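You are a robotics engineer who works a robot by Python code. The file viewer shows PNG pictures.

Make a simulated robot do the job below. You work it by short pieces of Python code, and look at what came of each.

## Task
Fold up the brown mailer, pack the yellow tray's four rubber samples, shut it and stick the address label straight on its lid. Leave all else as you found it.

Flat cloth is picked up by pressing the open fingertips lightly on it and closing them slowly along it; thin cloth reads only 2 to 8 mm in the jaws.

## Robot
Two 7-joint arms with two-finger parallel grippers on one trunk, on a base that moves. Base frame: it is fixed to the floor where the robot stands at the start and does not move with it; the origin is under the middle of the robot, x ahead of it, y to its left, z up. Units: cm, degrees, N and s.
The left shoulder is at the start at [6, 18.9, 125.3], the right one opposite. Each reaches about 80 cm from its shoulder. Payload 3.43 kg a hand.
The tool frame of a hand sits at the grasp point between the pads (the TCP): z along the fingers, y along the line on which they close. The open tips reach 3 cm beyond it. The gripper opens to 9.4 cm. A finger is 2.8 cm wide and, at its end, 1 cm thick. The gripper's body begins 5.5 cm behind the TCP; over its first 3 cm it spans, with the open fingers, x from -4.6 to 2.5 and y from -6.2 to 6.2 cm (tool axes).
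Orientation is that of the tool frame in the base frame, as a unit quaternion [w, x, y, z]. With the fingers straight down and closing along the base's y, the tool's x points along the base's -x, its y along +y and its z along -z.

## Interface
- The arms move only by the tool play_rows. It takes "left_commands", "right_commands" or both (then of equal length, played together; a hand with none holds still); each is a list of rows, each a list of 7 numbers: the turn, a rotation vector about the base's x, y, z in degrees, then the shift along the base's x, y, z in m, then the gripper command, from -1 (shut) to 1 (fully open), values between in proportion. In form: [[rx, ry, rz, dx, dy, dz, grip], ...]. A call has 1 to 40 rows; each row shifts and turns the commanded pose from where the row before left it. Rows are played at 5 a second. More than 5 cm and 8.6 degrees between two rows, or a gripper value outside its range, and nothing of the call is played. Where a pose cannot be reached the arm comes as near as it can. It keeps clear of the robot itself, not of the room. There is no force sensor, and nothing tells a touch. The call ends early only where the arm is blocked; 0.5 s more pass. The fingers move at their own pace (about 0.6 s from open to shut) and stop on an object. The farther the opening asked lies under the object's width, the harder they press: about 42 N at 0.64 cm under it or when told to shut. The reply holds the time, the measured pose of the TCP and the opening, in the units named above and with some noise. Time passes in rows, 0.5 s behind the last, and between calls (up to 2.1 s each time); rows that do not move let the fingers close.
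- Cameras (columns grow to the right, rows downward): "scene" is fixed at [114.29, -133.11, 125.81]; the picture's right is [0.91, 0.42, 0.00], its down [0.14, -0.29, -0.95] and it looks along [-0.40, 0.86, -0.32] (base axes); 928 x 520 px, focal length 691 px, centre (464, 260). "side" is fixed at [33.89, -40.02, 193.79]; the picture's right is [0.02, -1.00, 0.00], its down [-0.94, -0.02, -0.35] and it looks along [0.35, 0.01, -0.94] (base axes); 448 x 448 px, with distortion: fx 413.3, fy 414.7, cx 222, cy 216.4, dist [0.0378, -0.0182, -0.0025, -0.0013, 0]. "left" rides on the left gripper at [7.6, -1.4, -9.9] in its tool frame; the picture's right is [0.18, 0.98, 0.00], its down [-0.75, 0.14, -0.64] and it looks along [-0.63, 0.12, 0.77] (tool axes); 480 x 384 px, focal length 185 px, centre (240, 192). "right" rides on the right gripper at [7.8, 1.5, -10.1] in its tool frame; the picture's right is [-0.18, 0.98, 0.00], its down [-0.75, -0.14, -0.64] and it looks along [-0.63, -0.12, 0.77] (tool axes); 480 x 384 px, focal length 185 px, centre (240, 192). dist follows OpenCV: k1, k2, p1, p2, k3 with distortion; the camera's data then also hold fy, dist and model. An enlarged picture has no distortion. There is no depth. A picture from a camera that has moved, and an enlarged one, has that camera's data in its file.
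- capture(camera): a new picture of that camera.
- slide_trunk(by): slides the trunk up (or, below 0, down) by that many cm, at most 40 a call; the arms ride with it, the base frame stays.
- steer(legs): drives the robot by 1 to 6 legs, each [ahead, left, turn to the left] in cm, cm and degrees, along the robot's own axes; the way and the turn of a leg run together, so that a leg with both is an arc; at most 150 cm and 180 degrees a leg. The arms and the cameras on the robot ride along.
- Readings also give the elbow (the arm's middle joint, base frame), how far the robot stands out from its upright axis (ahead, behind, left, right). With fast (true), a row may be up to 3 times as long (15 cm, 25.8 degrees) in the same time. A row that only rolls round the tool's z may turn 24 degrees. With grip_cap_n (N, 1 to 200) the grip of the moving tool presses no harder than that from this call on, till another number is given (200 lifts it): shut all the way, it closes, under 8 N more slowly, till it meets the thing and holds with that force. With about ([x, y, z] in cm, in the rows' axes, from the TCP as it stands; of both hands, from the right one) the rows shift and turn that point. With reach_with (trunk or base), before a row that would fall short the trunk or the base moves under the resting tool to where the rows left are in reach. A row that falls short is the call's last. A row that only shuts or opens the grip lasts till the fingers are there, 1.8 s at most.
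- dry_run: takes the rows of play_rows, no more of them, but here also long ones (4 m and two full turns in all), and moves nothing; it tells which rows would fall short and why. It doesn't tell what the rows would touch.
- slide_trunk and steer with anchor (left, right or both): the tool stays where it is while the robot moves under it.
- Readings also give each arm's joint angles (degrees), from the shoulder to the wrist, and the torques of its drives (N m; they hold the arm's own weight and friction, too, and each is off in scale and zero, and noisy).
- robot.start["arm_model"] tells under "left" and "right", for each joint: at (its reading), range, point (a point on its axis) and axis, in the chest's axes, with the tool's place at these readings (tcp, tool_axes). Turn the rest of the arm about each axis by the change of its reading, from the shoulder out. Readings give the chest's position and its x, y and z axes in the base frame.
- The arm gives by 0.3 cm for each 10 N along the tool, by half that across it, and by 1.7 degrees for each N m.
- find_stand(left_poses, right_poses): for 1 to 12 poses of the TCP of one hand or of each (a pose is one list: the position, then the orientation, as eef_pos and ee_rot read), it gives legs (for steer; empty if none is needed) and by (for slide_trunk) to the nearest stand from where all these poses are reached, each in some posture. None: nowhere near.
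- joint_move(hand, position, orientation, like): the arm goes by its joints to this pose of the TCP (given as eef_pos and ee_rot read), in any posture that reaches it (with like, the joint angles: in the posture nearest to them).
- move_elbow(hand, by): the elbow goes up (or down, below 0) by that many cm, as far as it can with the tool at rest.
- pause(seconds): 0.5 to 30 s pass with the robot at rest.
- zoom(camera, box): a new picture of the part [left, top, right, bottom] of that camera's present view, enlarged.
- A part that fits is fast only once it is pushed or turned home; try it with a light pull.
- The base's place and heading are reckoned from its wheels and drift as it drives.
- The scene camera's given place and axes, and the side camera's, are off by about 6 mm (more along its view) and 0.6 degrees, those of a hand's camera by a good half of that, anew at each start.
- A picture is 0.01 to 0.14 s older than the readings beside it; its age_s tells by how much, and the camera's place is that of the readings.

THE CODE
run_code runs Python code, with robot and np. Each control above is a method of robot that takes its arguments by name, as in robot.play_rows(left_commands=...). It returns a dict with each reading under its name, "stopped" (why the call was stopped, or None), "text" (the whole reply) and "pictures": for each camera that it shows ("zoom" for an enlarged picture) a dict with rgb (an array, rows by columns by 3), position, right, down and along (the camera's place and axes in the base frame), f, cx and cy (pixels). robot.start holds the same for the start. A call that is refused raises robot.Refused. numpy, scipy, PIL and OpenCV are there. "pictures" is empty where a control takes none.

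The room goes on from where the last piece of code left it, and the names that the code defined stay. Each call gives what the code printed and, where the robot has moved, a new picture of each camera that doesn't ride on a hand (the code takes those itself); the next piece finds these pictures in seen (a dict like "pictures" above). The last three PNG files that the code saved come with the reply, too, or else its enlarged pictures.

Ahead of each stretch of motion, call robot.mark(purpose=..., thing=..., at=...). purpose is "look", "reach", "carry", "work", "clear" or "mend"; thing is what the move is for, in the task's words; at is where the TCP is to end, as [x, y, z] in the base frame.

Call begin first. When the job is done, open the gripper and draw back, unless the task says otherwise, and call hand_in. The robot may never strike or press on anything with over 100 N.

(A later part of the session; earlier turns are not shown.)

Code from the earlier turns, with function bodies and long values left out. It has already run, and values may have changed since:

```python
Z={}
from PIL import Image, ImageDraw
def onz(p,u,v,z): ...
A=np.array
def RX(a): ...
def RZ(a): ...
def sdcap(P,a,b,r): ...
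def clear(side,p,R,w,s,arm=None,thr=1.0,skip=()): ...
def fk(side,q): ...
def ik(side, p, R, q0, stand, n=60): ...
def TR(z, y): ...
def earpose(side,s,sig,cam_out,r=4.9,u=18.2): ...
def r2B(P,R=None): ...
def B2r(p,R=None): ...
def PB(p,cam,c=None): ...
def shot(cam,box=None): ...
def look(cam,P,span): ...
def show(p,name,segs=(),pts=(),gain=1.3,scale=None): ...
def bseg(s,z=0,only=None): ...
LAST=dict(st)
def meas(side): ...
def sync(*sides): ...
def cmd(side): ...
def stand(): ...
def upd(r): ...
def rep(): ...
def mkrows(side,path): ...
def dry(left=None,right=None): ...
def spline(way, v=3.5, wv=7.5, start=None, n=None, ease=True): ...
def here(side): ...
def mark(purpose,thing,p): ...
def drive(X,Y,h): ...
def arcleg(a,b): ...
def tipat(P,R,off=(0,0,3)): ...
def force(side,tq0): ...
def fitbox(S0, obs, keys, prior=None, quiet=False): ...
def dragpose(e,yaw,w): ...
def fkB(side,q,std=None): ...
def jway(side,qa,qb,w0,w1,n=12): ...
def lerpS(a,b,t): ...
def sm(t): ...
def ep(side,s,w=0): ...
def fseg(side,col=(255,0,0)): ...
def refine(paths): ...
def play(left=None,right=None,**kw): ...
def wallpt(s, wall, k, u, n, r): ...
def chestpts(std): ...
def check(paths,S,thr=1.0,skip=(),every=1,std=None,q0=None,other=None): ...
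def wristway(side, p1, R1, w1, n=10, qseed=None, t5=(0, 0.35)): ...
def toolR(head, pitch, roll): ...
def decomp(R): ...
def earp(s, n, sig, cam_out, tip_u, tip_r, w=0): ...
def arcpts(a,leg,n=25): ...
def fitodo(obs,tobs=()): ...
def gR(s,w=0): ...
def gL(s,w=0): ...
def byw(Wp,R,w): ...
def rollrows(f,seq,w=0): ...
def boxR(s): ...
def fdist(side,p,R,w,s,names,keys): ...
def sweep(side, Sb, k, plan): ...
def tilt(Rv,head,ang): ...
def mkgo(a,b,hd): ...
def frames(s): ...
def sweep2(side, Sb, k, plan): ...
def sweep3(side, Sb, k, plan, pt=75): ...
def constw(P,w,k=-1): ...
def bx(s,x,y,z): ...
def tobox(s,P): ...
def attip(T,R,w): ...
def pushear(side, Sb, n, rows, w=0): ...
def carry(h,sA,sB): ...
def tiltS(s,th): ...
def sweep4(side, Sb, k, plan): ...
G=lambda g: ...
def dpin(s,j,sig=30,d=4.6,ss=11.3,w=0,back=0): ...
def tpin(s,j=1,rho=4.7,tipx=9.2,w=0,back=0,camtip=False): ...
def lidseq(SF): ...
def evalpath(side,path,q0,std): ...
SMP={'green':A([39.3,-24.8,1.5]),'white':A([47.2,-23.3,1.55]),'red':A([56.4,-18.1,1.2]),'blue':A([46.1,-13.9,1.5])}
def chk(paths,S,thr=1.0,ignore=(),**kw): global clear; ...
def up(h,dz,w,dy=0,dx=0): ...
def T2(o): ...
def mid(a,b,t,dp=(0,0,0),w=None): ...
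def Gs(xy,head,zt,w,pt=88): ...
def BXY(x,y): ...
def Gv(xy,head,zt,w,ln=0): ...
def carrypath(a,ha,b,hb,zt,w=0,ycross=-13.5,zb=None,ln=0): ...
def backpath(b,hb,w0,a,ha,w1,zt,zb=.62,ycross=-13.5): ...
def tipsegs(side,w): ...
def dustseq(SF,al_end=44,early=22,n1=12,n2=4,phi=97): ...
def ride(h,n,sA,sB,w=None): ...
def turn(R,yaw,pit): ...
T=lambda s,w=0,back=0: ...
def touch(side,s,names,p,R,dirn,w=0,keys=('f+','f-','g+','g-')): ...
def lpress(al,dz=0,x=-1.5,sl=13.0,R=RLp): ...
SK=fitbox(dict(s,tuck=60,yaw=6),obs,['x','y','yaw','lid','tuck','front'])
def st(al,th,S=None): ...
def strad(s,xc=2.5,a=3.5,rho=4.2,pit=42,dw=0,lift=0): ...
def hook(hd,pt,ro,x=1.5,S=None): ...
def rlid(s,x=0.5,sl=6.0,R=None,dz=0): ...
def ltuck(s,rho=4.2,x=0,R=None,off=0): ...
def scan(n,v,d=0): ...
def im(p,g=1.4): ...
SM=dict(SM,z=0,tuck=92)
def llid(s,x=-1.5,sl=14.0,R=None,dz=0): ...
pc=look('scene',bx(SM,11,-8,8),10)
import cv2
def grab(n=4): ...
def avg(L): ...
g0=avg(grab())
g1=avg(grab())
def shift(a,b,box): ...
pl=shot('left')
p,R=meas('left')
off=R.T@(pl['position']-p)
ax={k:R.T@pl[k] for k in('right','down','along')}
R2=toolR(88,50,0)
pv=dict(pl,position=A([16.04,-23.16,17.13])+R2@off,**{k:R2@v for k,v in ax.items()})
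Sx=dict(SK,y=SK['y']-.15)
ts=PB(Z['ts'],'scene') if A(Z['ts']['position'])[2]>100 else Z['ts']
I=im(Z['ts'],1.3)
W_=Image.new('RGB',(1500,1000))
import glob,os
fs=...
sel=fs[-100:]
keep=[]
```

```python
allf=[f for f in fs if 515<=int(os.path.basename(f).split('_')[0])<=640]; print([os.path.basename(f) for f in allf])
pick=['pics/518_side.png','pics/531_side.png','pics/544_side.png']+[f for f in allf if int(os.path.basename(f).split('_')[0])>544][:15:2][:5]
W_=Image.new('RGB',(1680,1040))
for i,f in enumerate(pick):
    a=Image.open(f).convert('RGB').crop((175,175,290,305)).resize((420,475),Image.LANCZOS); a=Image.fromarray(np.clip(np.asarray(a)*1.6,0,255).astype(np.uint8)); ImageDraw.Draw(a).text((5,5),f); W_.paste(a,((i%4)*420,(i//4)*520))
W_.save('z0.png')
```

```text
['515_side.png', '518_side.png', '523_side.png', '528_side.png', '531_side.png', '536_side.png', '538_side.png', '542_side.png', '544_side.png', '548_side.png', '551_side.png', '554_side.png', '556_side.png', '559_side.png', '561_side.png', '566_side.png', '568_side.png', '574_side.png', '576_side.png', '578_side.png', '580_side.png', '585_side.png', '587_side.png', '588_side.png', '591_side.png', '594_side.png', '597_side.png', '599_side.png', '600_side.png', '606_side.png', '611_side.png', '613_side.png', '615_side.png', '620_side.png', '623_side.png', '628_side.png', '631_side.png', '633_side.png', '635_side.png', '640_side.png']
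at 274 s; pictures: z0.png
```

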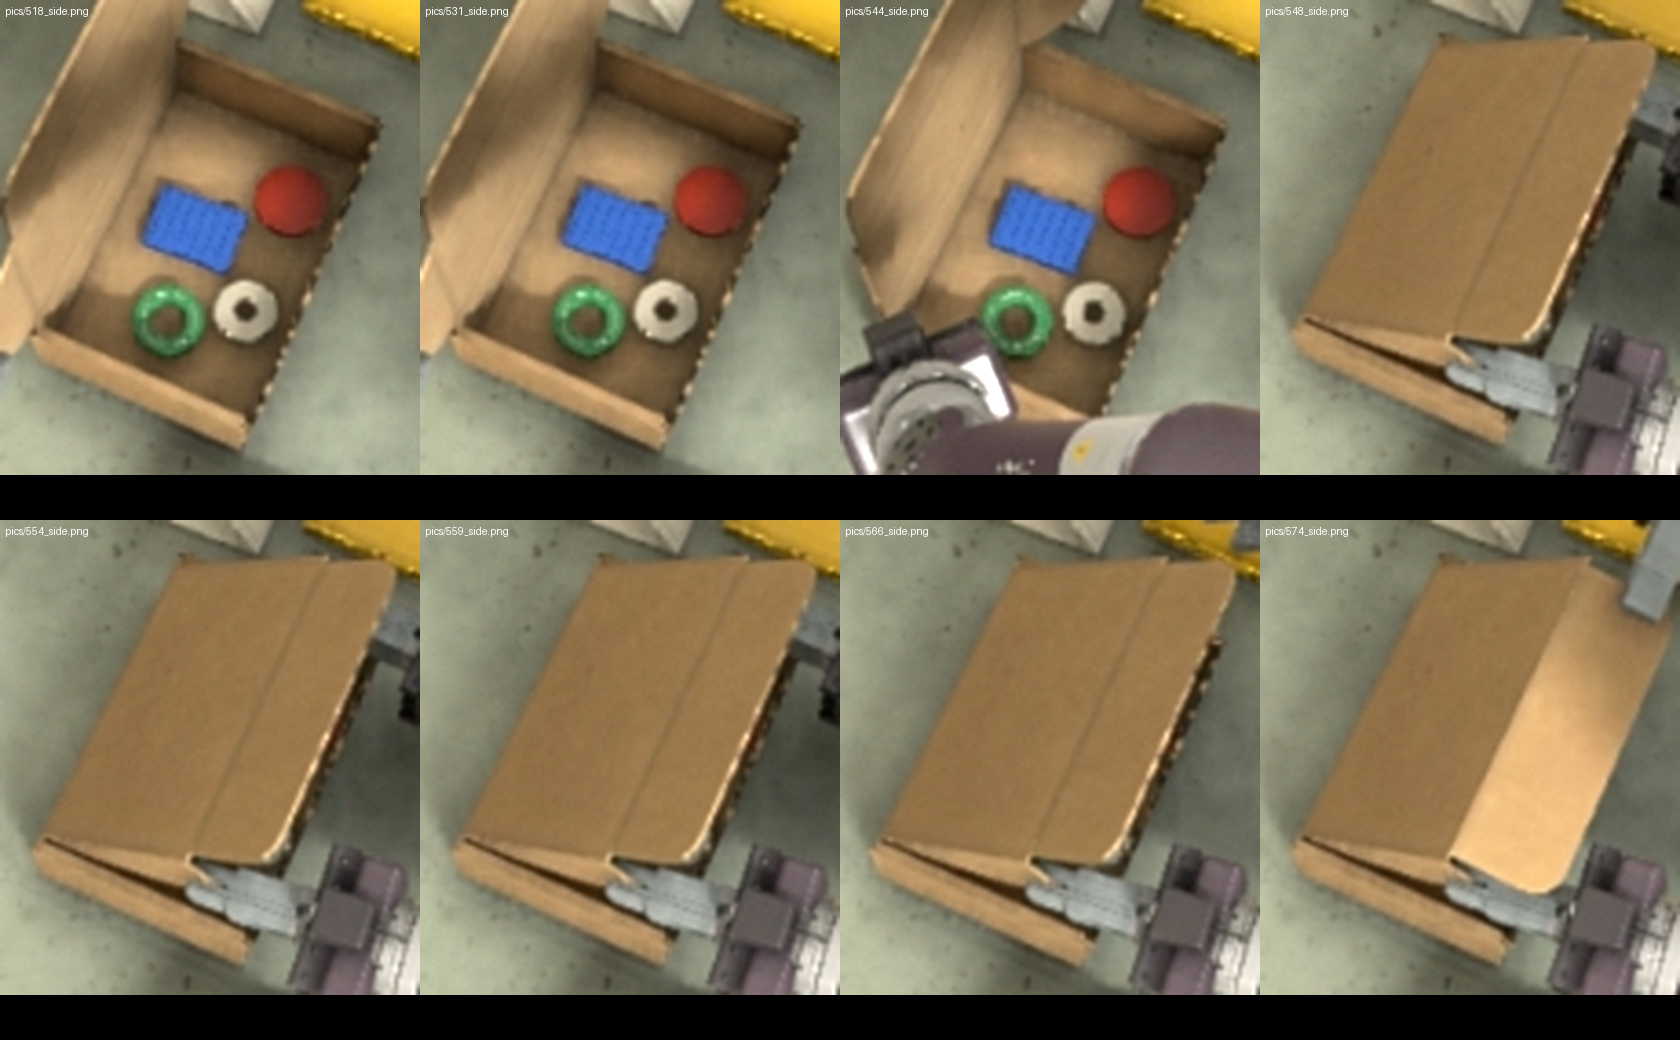

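```python
RLn=toolR(94,55,0); RRb=toolR(140,45,180)
def lnotch(dy=0,z=8.15,x=0.05): return (bx(SM,x,-8.17+dy,z)-RLn@A([-1.4,0,3]),RLn,0)
l0=here('left'); r0=here('right')
hb=rlid(SM,x=0,sl=1.3,R=RRb)
PRb=spline([r0,(hb[0]+A([0,-.8,1.3]),RRb,0),(hb[0]+A([0,0,.4]),RRb,0)],v=2.2)+[hb,(hb[0]+A([0,0,-.4]),RRb,0)]
pre=lnotch(-.7,8.5)
PLn=spline([l0,(pre[0]+A([0,-.6,1.2]),RLn,0),pre],v=1.5)
print(l0[0],pre[0],lnotch()[0])
q=chk({'left':PLn,'right':PRb},SM,1.0); dry(left=PLn,right=PRb)
# the squeeze and tilt
def side_h(sd,R,S,phi=0,ov=0,y=-5.6,z=3.0):
    sg=-1 if sd=='left' else 1; Rb=frames(S)['base'][0]; n=sg*Rb[:,0]
    C=A([[a,b,3] for a in(-1.4,1.4) for b in(-1,1)])@R.T; c=C[np.argmin(C@n+1e-3*C[:,2])]
    v=RX(-phi)@A([0,y-8.28,z]); return (bx(S,sg*(12.7-ov),8.28+v[1],v[2])-c,R,0)
def tilted(S,phi): return dict(S,roll=phi)
print(tobox(SM,bx(tilted(SM,55),0,-8.13,0)))
for RL_,RR_ in ((toolR(72,50,0),toolR(122,45,180)),(toolR(72,56,0),toolR(122,50,180)),(toolR(75,48,-20),toolR(120,42,180))):
    ph=[0,10,20,30,40,50,56]
    print('--'); chk({'left':[side_h('left',RL_,SM,f) for f in ph],'right':[side_h('right',RR_,SM,f) for f in ph]},[tilted(SM,f) for f in ph],1.5,skip=('oL','oR','sL','sR','iL','iR','eFL','eFR','base','front','dL','dR','lid','tuck'),q0=q)
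```

```text
[ 12.94 -19.45  14.23] [ 15.97 -20.52  10.15] [ 15.9  -19.82   9.8 ]
4 [('left', {'front:f+': 1.0})]
5 [('left', {'front:f+': 0.4, 'lid:f+': 0.7, 'tuck:f+': 0.7}), ('right', {'back:f+': 0.4, 'lid:f-': 0.4})]
6 [('left', {'front:f+': 0.4, 'lid:f+': 0.7, 'tuck:f+': 0.7}), ('right', {'back:f+': 0.1, 'lid:f+': 0.1})]
7 [('left', {'front:f+': 0.4, 'lid:f+': 0.7, 'tuck:f+': 0.7}), ('right', {'back:f+': -0.3, 'lid:f+': -0.2})]
n 8 end q {'left': [-46.0, 36.0, 31.0, 108.0, 56.0, -32.0, -8.0], 'right': [-7.0, 32.0, 73.0, 35.0, -97.0, -29.0, -116.0]}
dry: every row is in reach
[-0.   -1.32 13.38]
--
0 [('left', {'disp:body': -0.3, 'table': 1.2}), ('right', {'table': 1.0})]
1 [('left', {'disp:cam': 1.3})]
n 7 end q {'left': [-3.0, 28.0, 35.0, 105.0, -21.0, -28.0, 6.0], 'right': [8.0, 9.0, 81.0, 58.0, -79.0, -28.0, -133.0]}
--
0 [('left', {'disp:body': 0.4, 'table': 1.4}), ('right', {'table': 1.2})]
n 7 end q {'left': [-4.0, 29.0, 30.0, 105.0, -26.0, -19.0, 12.0], 'right': [7.0, 10.0, 76.0, 61.0, -90.0, -24.0, -122.0]}
--
0 [('left', {'disp:body': 0.2}), ('right', {'table': 0.9})]
n 7 end q {'left': [-4.0, 27.0, 35.0, 104.0, -16.0, -27.0, 26.0], 'right': [9.0, 8.0, 84.0, 58.0, -70.0, -30.0, -141.0]}
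at 274 s; pictures: scene, side
```

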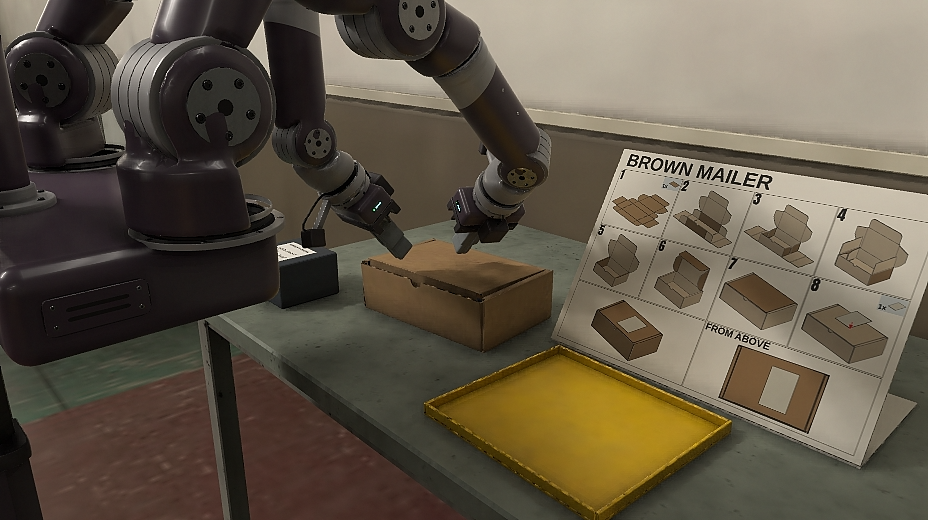

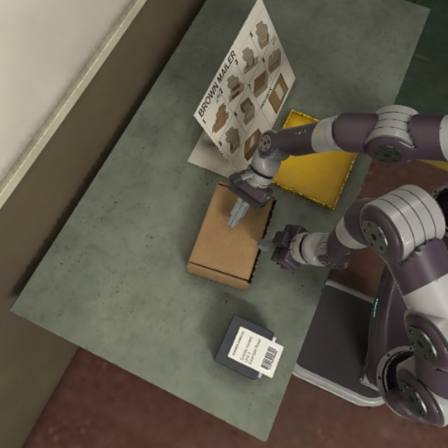

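```python
RRb=toolR(140,45,190)
hb=rlid(SM,x=0,sl=1.5,R=RRb)
PRb=spline([r0,(hb[0]+A([0,-.8,1.3]),RRb,0),(hb[0]+A([0,0,.4]),RRb,0)],v=2.2)+[hb,(hb[0]+A([0,0,-.5]),RRb,0)]
q=chk({'left':PLn,'right':PRb},SM,.5)
mark('mend','lid of the mailer',pre[0])
r=play(left=PLn,right=PRb); rep()
p3=shot('left',[180,110,300,206]); p2=look('scene',bx(SM,0,-8,8),12); p1=look('side',bx(SM,0,-6,8),20)
nt=[(bx(SM,x,-8.9,7.86),bx(SM,x,-8.8,6.8)) for x in(-1,0,1)]
show(p3,'z0.png',nt); show(p2,'z1.png',nt+tipsegs('left',0)); show(p1,'z2.png')
```

```text
5 [('left', {'front:f+': 0.4}), ('right', {'lid:f+': 0.4})]
6 [('left', {'front:f+': 0.4}), ('right', {'lid:f+': 0.0})]
7 [('left', {'front:f+': 0.4}), ('right', {'lid:f+': -0.3})]
n 8 end q {'left': [-46.0, 36.0, 31.0, 108.0, 56.0, -32.0, -8.0], 'right': [-9.0, 30.0, 72.0, 42.0, -89.0, -28.0, -112.0]}
left tcp [ 15.92 -20.58   9.86] err [-0.05 -0.06 -0.29] rot err [ 0.  -0.2 -0.5] w 0.0 q [-45.  39.  25. 112.  53. -33.  -5.] tq [ -0.44 -12.43  -6.5   -2.07   0.19  -0.92  -0.12]
right tcp [14.61 -3.67 11.34] err [0.02 0.11 0.45] rot err [0.5 0.1 0. ] w 0.01 q [  -9.   26.   80.   32.  -97.  -28. -104.] tq [-0.76 -8.99 -6.28 -2.25 -0.11 -0.12  0.02]
t 276.0 stand [ 13.6  -60.13  90.04  37.27]
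at 276 s; pictures: scene, side, z0.png, z1.png, z2.png
```

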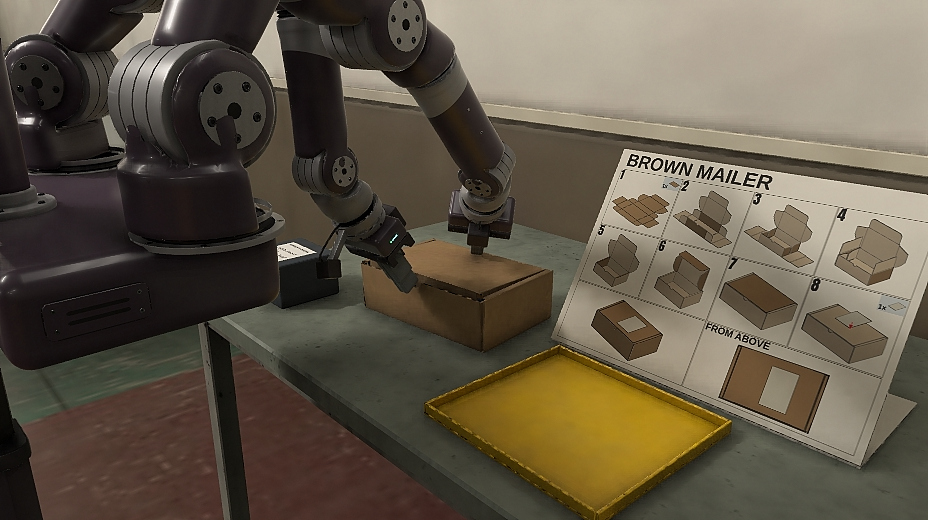

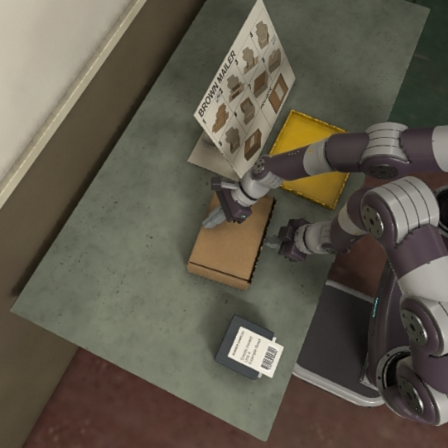

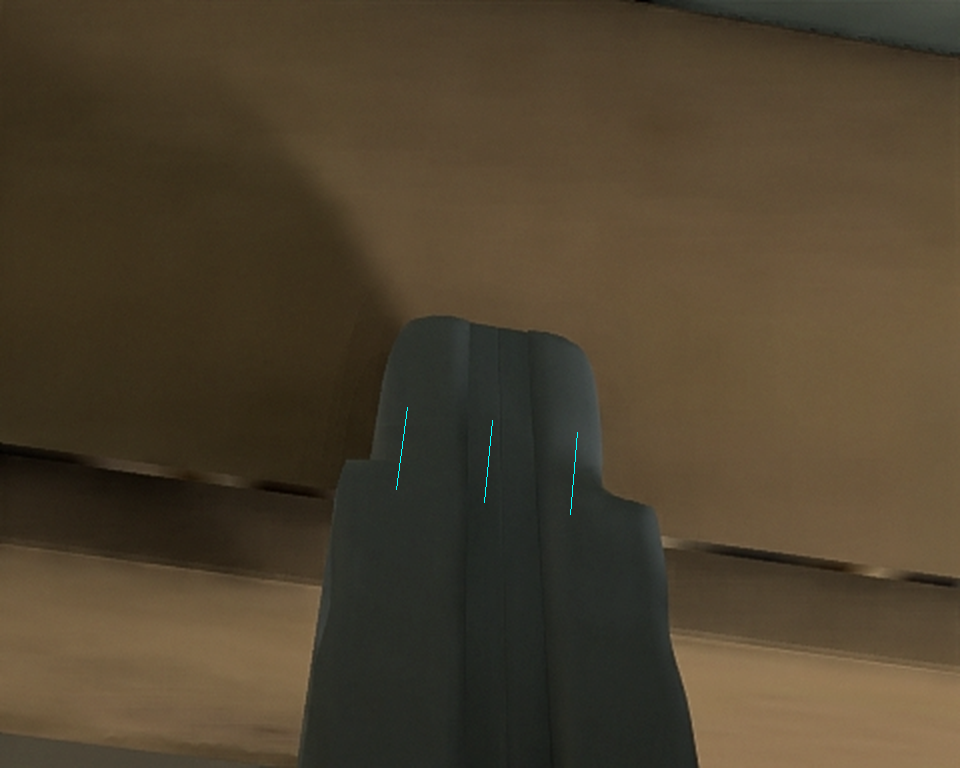

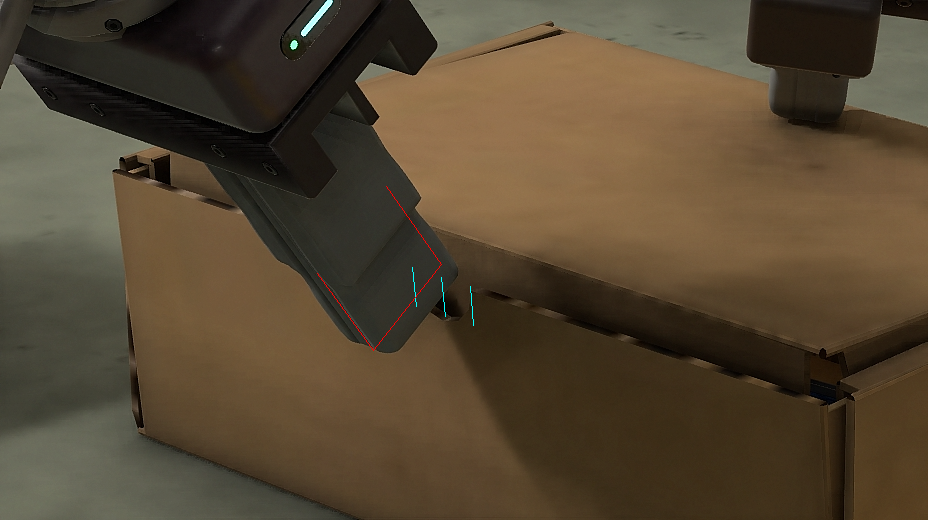

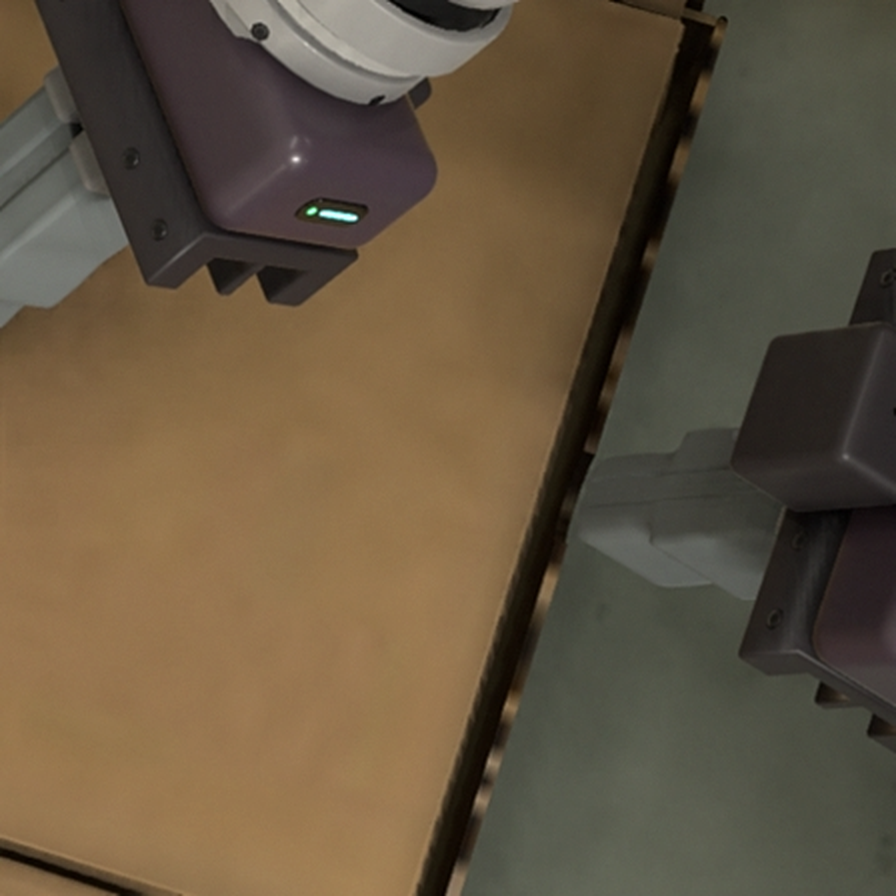

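```python
l0=here('left'); bk=RZ(SM['yaw'])@A([0,1.,0])
PLn2=[(l0[0]+bk*a+A([0,0,b]),l0[1],0) for a,b in((.45,0),(.8,-.02),(1.0,-.02),(1.1,.03),(1.15,.25),(1.18,.5),(1.2,.7))]
mark('mend','tuck of the lid',PLn2[-1][0])
r=play(left=PLn2); rep()
p2=look('scene',bx(SM,0,-8,8),12); p1=look('side',bx(SM,0,-6,8),20); pc=look('scene',bx(SM,11,-8,8),10)
show(p2,'z0.png',nt+tipsegs('left',0)); show(p1,'z1.png'); show(pc,'z2.png')
```

```text
left tcp [ 15.98 -19.2   10.81] err [ 0.12  0.13 -0.04] rot err [ 0.  -0.1 -0.3] w 0.0 q [-43.  39.  24. 112.  54. -31.  -8.] tq [ -0.36 -13.26  -6.4   -2.41   0.15  -0.97  -0.16]
right tcp [14.59 -3.68 11.33] err [0.01 0.1  0.44] rot err [0.5 0.2 0.1] w 0.01 q [  -9.   26.   80.   32.  -96.  -28. -104.] tq [ 0.08 -9.4  -6.52 -1.78 -0.22  0.04  0.05]
t 277.7 stand [ 13.6  -60.14  90.04  37.26]
at 278 s; pictures: scene, side, z0.png, z1.png, z2.png
```

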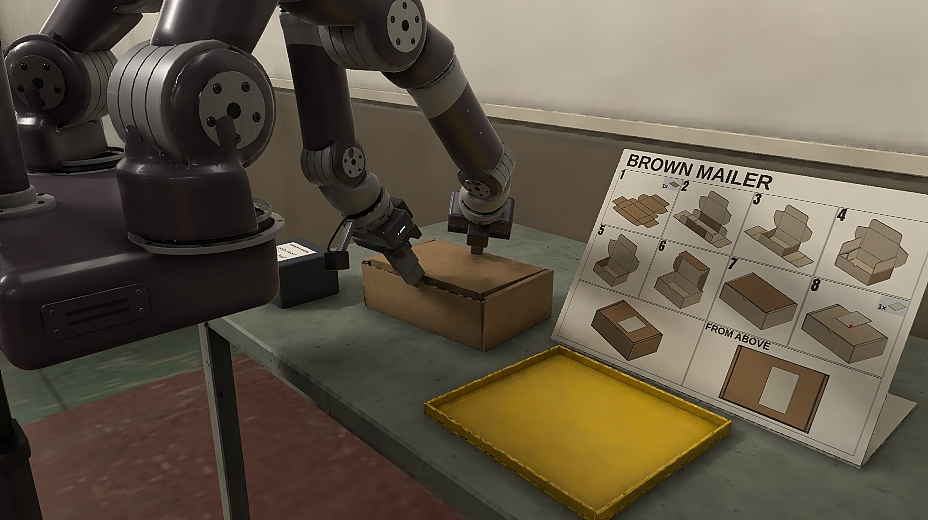

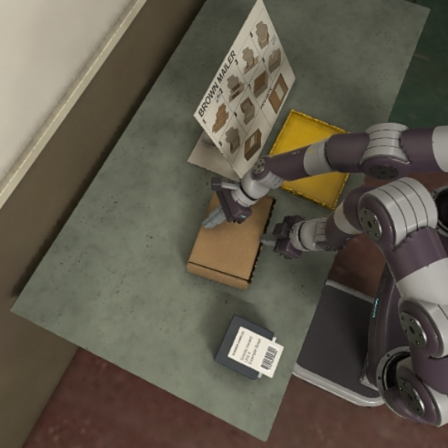

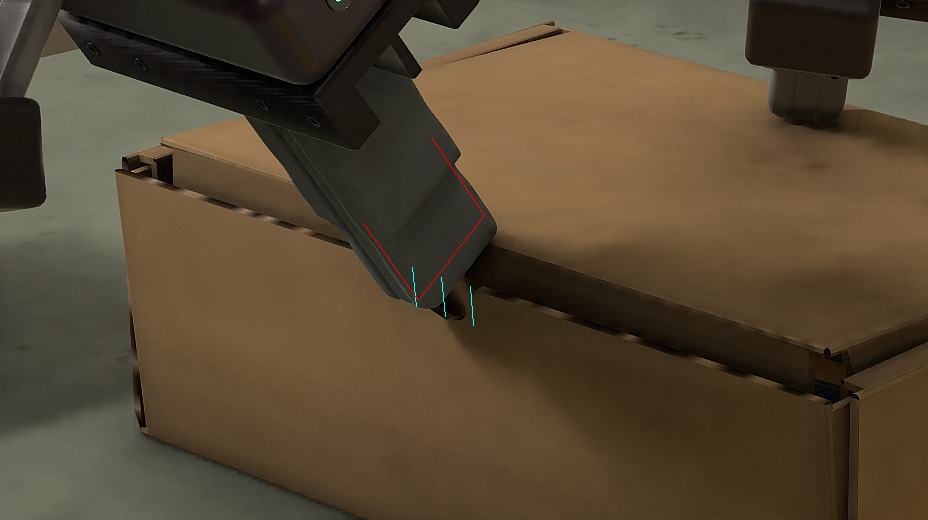

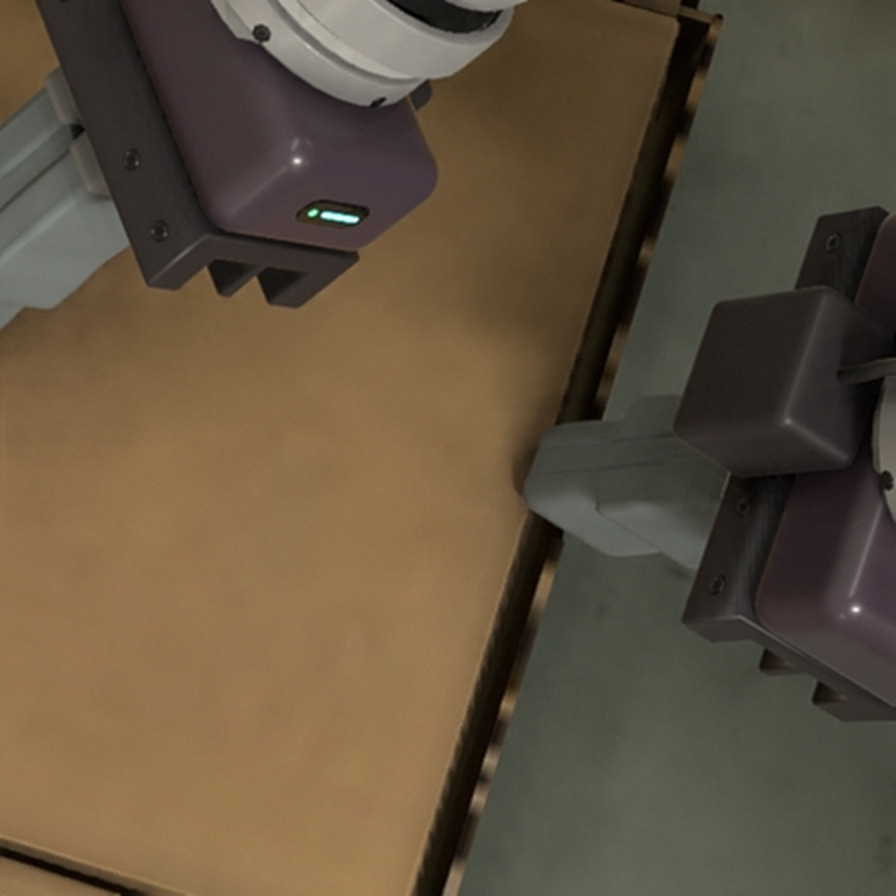

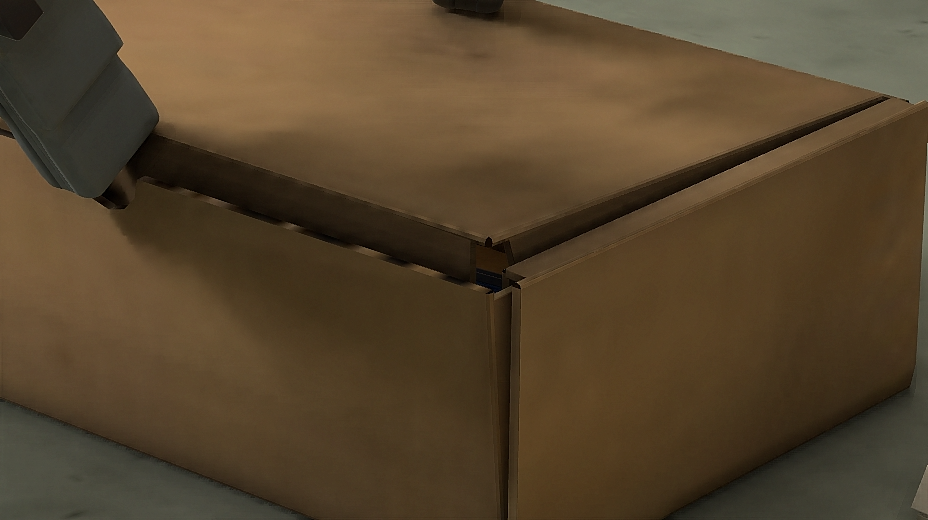

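```python
SM2=dict(SM,y=SM['y']+.12)
p,R=meas('left'); print('corner now',tobox(SM2,p+R@A([-1.4,0,3])).round(2))
l0=here('left')
PLn3=[(l0[0]+bk*a+A([0,0,b]),l0[1],0) for a,b in((-.5,-.05),(-1.0,-.45),(-1.15,-1.0),(-1.0,-1.3),(-.7,-1.35))]
mark('mend','tuck of the lid',PLn3[-1][0])
r=play(left=PLn3); rep()
p,R=meas('left'); print('corner',tobox(SM2,p+R@A([-1.4,0,3])).round(2))
p2=look('scene',bx(SM,0,-8,8),12); p1=look('side',bx(SM,0,-6,8),20)
show(p2,'z0.png',tipsegs('left',0),gain=2.2); show(p1,'z1.png')
```

```text
corner now [ 0.19 -7.68  9.16]
left tcp [ 15.9  -19.91   9.33] err [-0.02  0.11 -0.17] rot err [ 0.1 -0.3 -0.4] w 0.0 q [-44.  40.  25. 110.  52. -33.  -5.] tq [ -0.29 -13.37  -6.64  -2.01   0.18  -0.91  -0.09]
right tcp [14.6  -3.69 11.34] err [0.01 0.09 0.45] rot err [0.5 0.2 0.1] w 0.01 q [  -9.   26.   80.   32.  -96.  -28. -104.] tq [ 0.18 -9.77 -6.15 -2.05 -0.2   0.03  0.03]
t 279.0 stand [ 13.6  -60.12  90.04  37.25]
corner [ 0.05 -8.38  7.68]
at 279 s; pictures: scene, side, z0.png, z1.png
```

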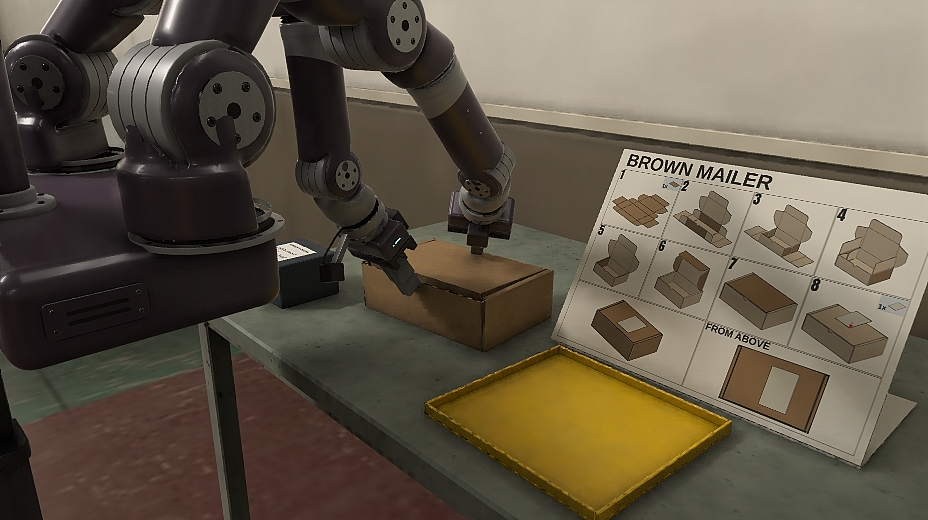

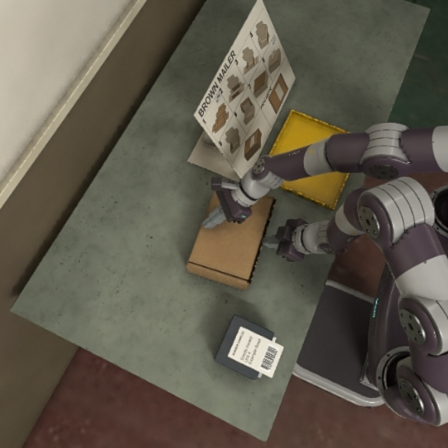

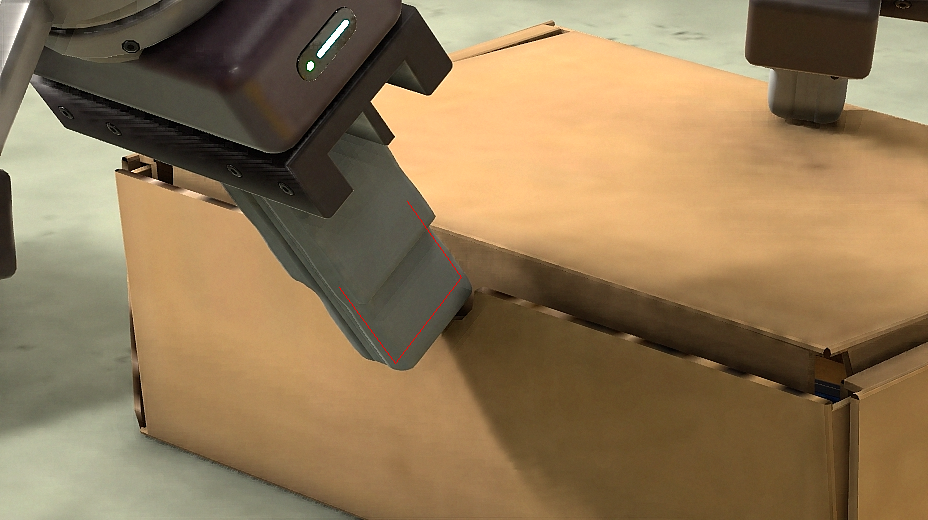

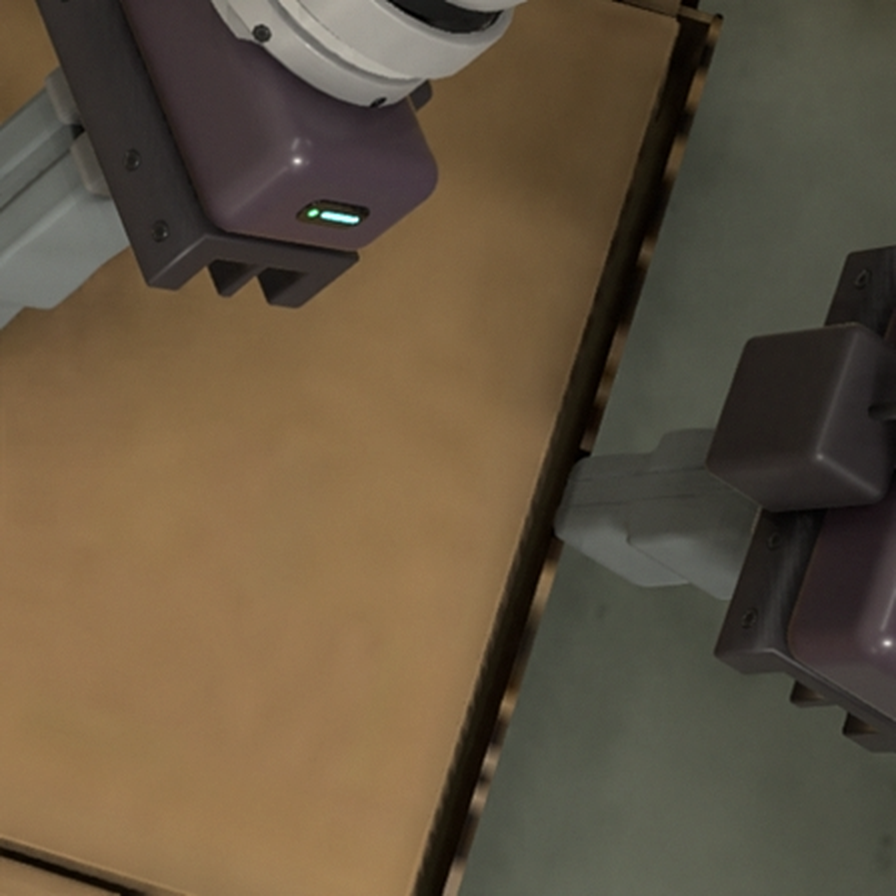

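```python
l0=here('left'); p,R=meas('left'); e=l0[0]-p
def ln(y,z,pt): Rn=toolR(94.5,pt,0); return (bx(SM2,.05,y,z)-Rn@A([-1.4,0,3])+e*A([1,1,.6]),Rn,0)
PLn4=[ln(-8.45,7.75,61),ln(-8.4,7.8,67),ln(-8.25,7.8,72),ln(-8.0,7.8,72),ln(-7.8,7.8,72),ln(-7.72,7.85,72),ln(-7.68,8.05,72),ln(-7.65,8.25,72),ln(-7.63,8.4,72)]
chk({'left':PLn4},SM2,.3,ignore=('front','lid','tuck')); dry(left=PLn4)
mark('mend','tuck of the lid',PLn4[-1][0])
r=play(left=PLn4); rep()
p,R=meas('left'); print('corner',tobox(SM2,p+R@A([-1.4,0,3])).round(2))
p2=look('scene',bx(SM,0,-8,8),12); p1=look('side',bx(SM,0,-6,8),20); pc=look('scene',bx(SM,11,-8,8),10)
show(p2,'z0.png',tipsegs('left',0),gain=2.2); show(p1,'z1.png'); show(pc,'z2.png')
```

```text
4 [('hands', 'wrist', 2.5)]
6 [('hands', 'wrist', 2.4)]
n 9 end q {'left': [-37.0, 46.0, 5.0, 113.0, 98.0, -12.0, -59.0]}
dry: every row is in reach
left tcp [ 15.9  -18.81  10.69] err [ 0.04 -0.15 -0.24] rot err [-0.4 -0.4 -0. ] w 0.0 q [-36.  50.  -2. 117.  94. -11. -54.] tq [  0.05 -15.16  -7.81  -4.32   0.07  -1.07  -0.24]
right tcp [14.59 -3.68 11.35] err [0.01 0.1  0.46] rot err [ 0.5  0.1 -0.1] w 0.01 q [  -9.   26.   80.   32.  -96.  -28. -104.] tq [-0.23 -8.67 -6.16 -2.16 -0.2  -0.13  0.01]
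t 281.1 stand [ 13.6  -60.17  90.04  37.25]
corner [ 0.11 -7.9   8.25]
at 281 s; pictures: scene, side, z0.png, z1.png, z2.png
```

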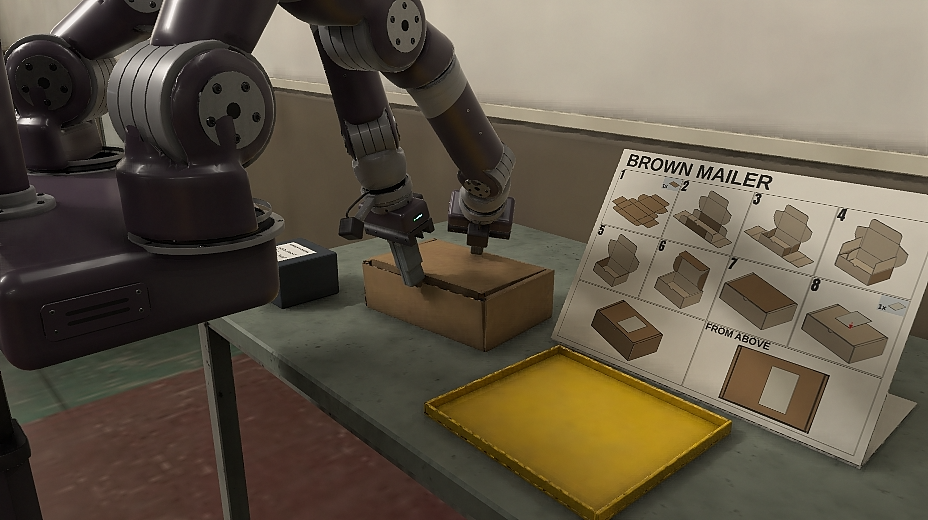

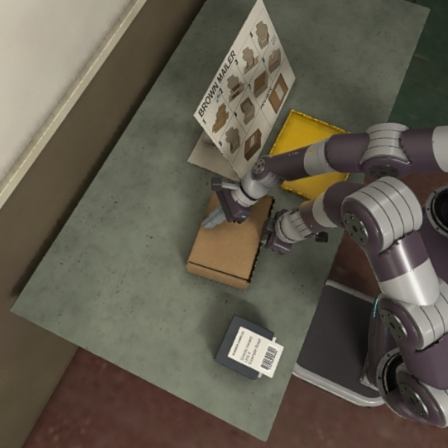

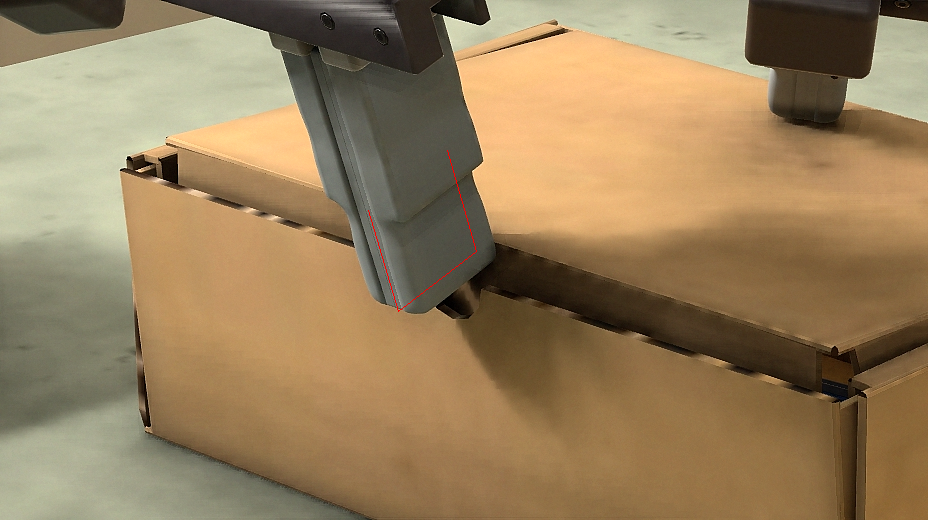

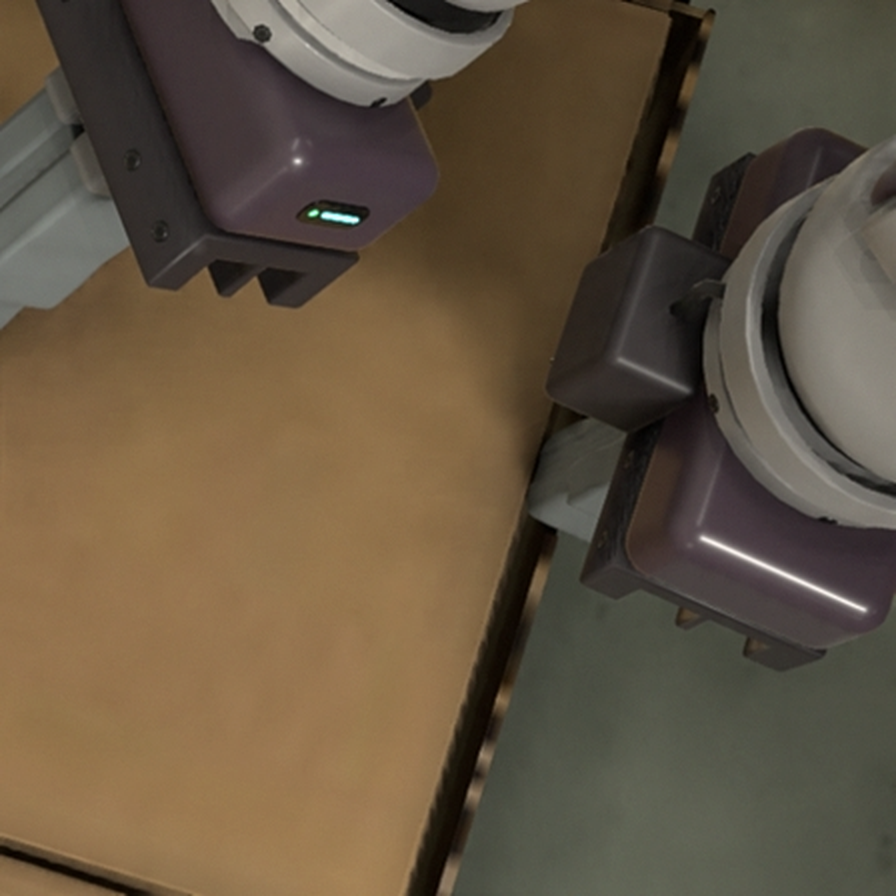

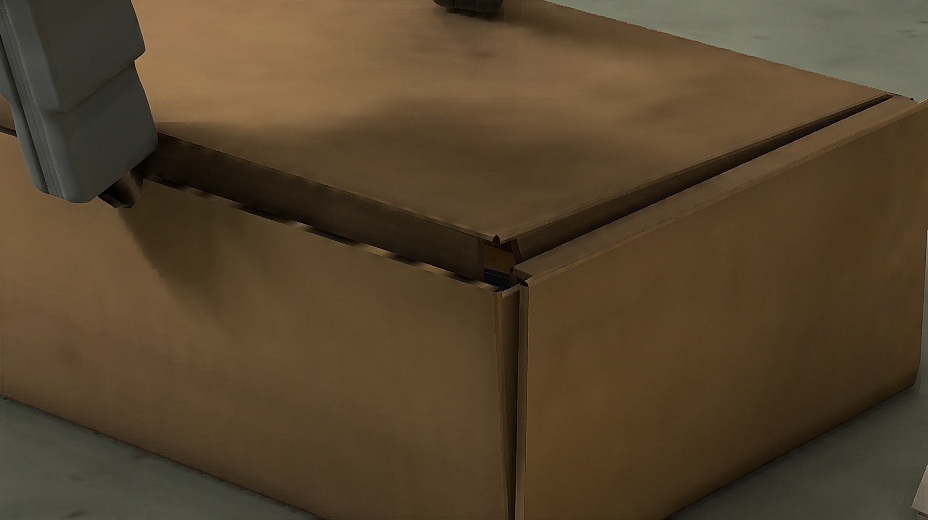

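```python
SM3=dict(SM,y=SM['y']+.33)
r0=here('right'); l0=here('left'); Rh=RRb
C=A([[a,b,3] for a in(-1.4,1.4) for b in(-1,1)])@Rh.T; c=C[np.argmin(C[:,2])]
hk=touch('right',SM3,['back','lid'],bx(SM3,-.3,11.5,6.8)-c,Rh,-bk)
print(r0[0],hk[0],tobox(SM3,hk[0]+c),clear('right',*hk,SM3,thr=3))
way=[r0,(r0[0]+A([0,0,1.1]),Rh,0),(r0[0]+bk*2.6+A([0,0,1.0]),Rh,0),(hk[0]+bk*.9+A([0,0,.8]),Rh,0),(hk[0]+bk*.6,Rh,0)]
PRh=spline(way,v=1.3)+[(hk[0]+bk*.2,Rh,0),hk]
PLh=[l0,l0,(l0[0]-bk*.15,l0[1],0),(l0[0]-bk*.25+A([0,0,-.2]),l0[1],0),(l0[0]-bk*.25+A([0,0,-.35]),l0[1],0)]
chk({'right':PRh,'left':PLh},SM3,1.5,ignore=('front','tuck')); dry(right=PRh,left=PLh)
```

```text
[14.59 -3.77 10.89] [13.96  0.03 10.02] [-0.3   9.83  6.8 ] {'back:f-': 0.0, 'lid:f-': 0.0}
0 [('left', {'lid:f+': -0.2}), ('right', {'back:f+': 1.4, 'lid:f+': 0.2}), ('hands', 'wrist', 2.4)]
1 [('left', {'lid:f+': -0.2}), ('right', {'back:f+': 1.1, 'lid:f+': 0.6})]
2 [('left', {'lid:f+': -0.1}), ('right', {'back:f+': 0.6, 'lid:f+': 0.6})]
3 [('left', {'lid:f+': 0.1}), ('right', {'back:f-': 0.7, 'lid:f-': 0.7})]
4 [('left', {'lid:f+': 0.1}), ('right', {'back:f-': 1.0, 'lid:f-': 1.0})]
5 [('left', {'lid:f+': 0.1}), ('right', {'back:f-': 0.9, 'lid:f-': 0.9})]
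6 [('left', {'lid:f+': 0.1}), ('right', {'back:f-': 0.4, 'lid:f-': 0.4})]
7 [('left', {'lid:f+': 0.1}), ('right', {'back:f-': 0.1, 'lid:f-': 0.1})]
8 [('left', {'lid:f+': 0.1}), ('right', {'back:f-': -0.0, 'lid:f-': -0.1})]
n 9 end q {'right': [-9.0, 42.0, 59.0, 40.0, -96.0, -28.0, -105.0], 'left': [-37.0, 46.0, 7.0, 113.0, 96.0, -12.0, -56.0]}
dry: every row is in reach
at 281 s; pictures: scene, side
```

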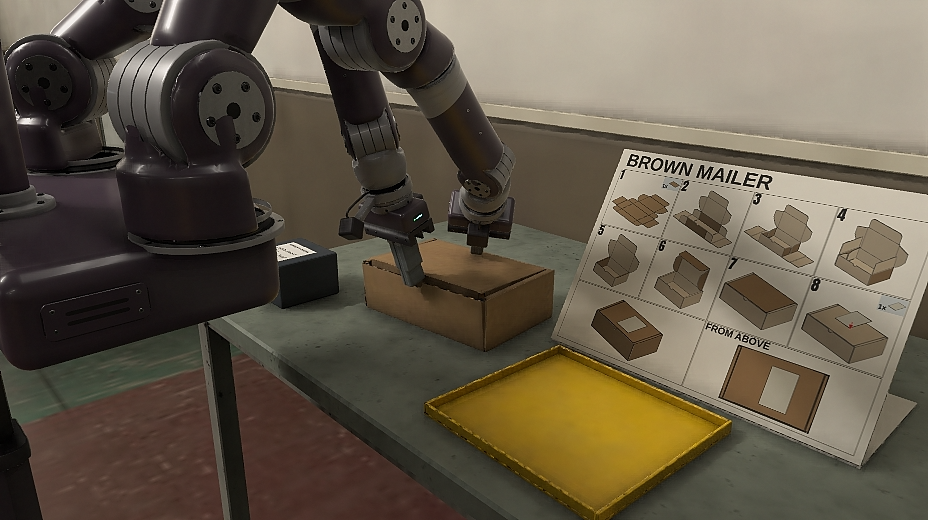

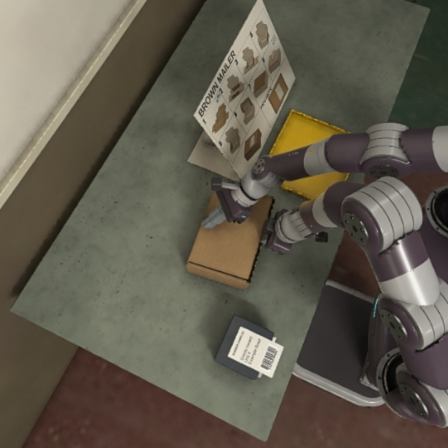

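```python
PLh=[(l0[0]-bk*.25,l0[1],0)]*2+[(l0[0]-bk*.3+A([0,0,-.15]),l0[1],0),(l0[0]-bk*.3+A([0,0,-.3]),l0[1],0)]
PRh2=PRh+[(hk[0]-bk*.25,Rh,0),(hk[0]-bk*.45,Rh,0)]
PLh+= [PLh[-1]]*(len(PRh2)-len(PLh)-2)+[(l0[0]-bk*.1+A([0,0,-.3]),l0[1],0),(l0[0]+bk*.1+A([0,0,-.3]),l0[1],0)]
mark('mend','back wall of the mailer',PRh2[-1][0])
r=play(left=PLh,right=PRh2); rep()
p,R=meas('left'); print('corner',tobox(SM3,p+R@A([-1.4,0,3])).round(2))
p2=look('scene',bx(SM,0,-8,8),12); p1=look('side',bx(SM,0,0,8),26); pc=look('scene',bx(SM,11,-8,8),10)
show(p2,'z0.png',tipsegs('left',0),gain=2.2); show(p1,'z1.png'); show(pc,'z2.png')
```

```text
left tcp [ 15.91 -18.73  10.56] err [ 0.07 -0.18 -0.07] rot err [-0.4 -0.4 -0. ] w 0.0 q [-36.  50.  -1. 117.  92. -11. -52.] tq [  0.84 -15.42  -8.04  -4.7    0.08  -1.35  -0.09]
right tcp [13.98 -0.24 10.2 ] err [-0.02  0.18  0.18] rot err [ 0.6 -0.1 -0. ] w 0.01 q [  -9.   38.   69.   30. -101.  -28.  -99.] tq [ -0.66 -12.81  -7.15  -3.12  -0.02  -0.94  -0.01]
t 283.5 stand [ 13.57 -60.11  90.04  37.39]
corner [ 0.11 -8.04  8.12]
at 284 s; pictures: scene, side, z0.png, z1.png, z2.png
```

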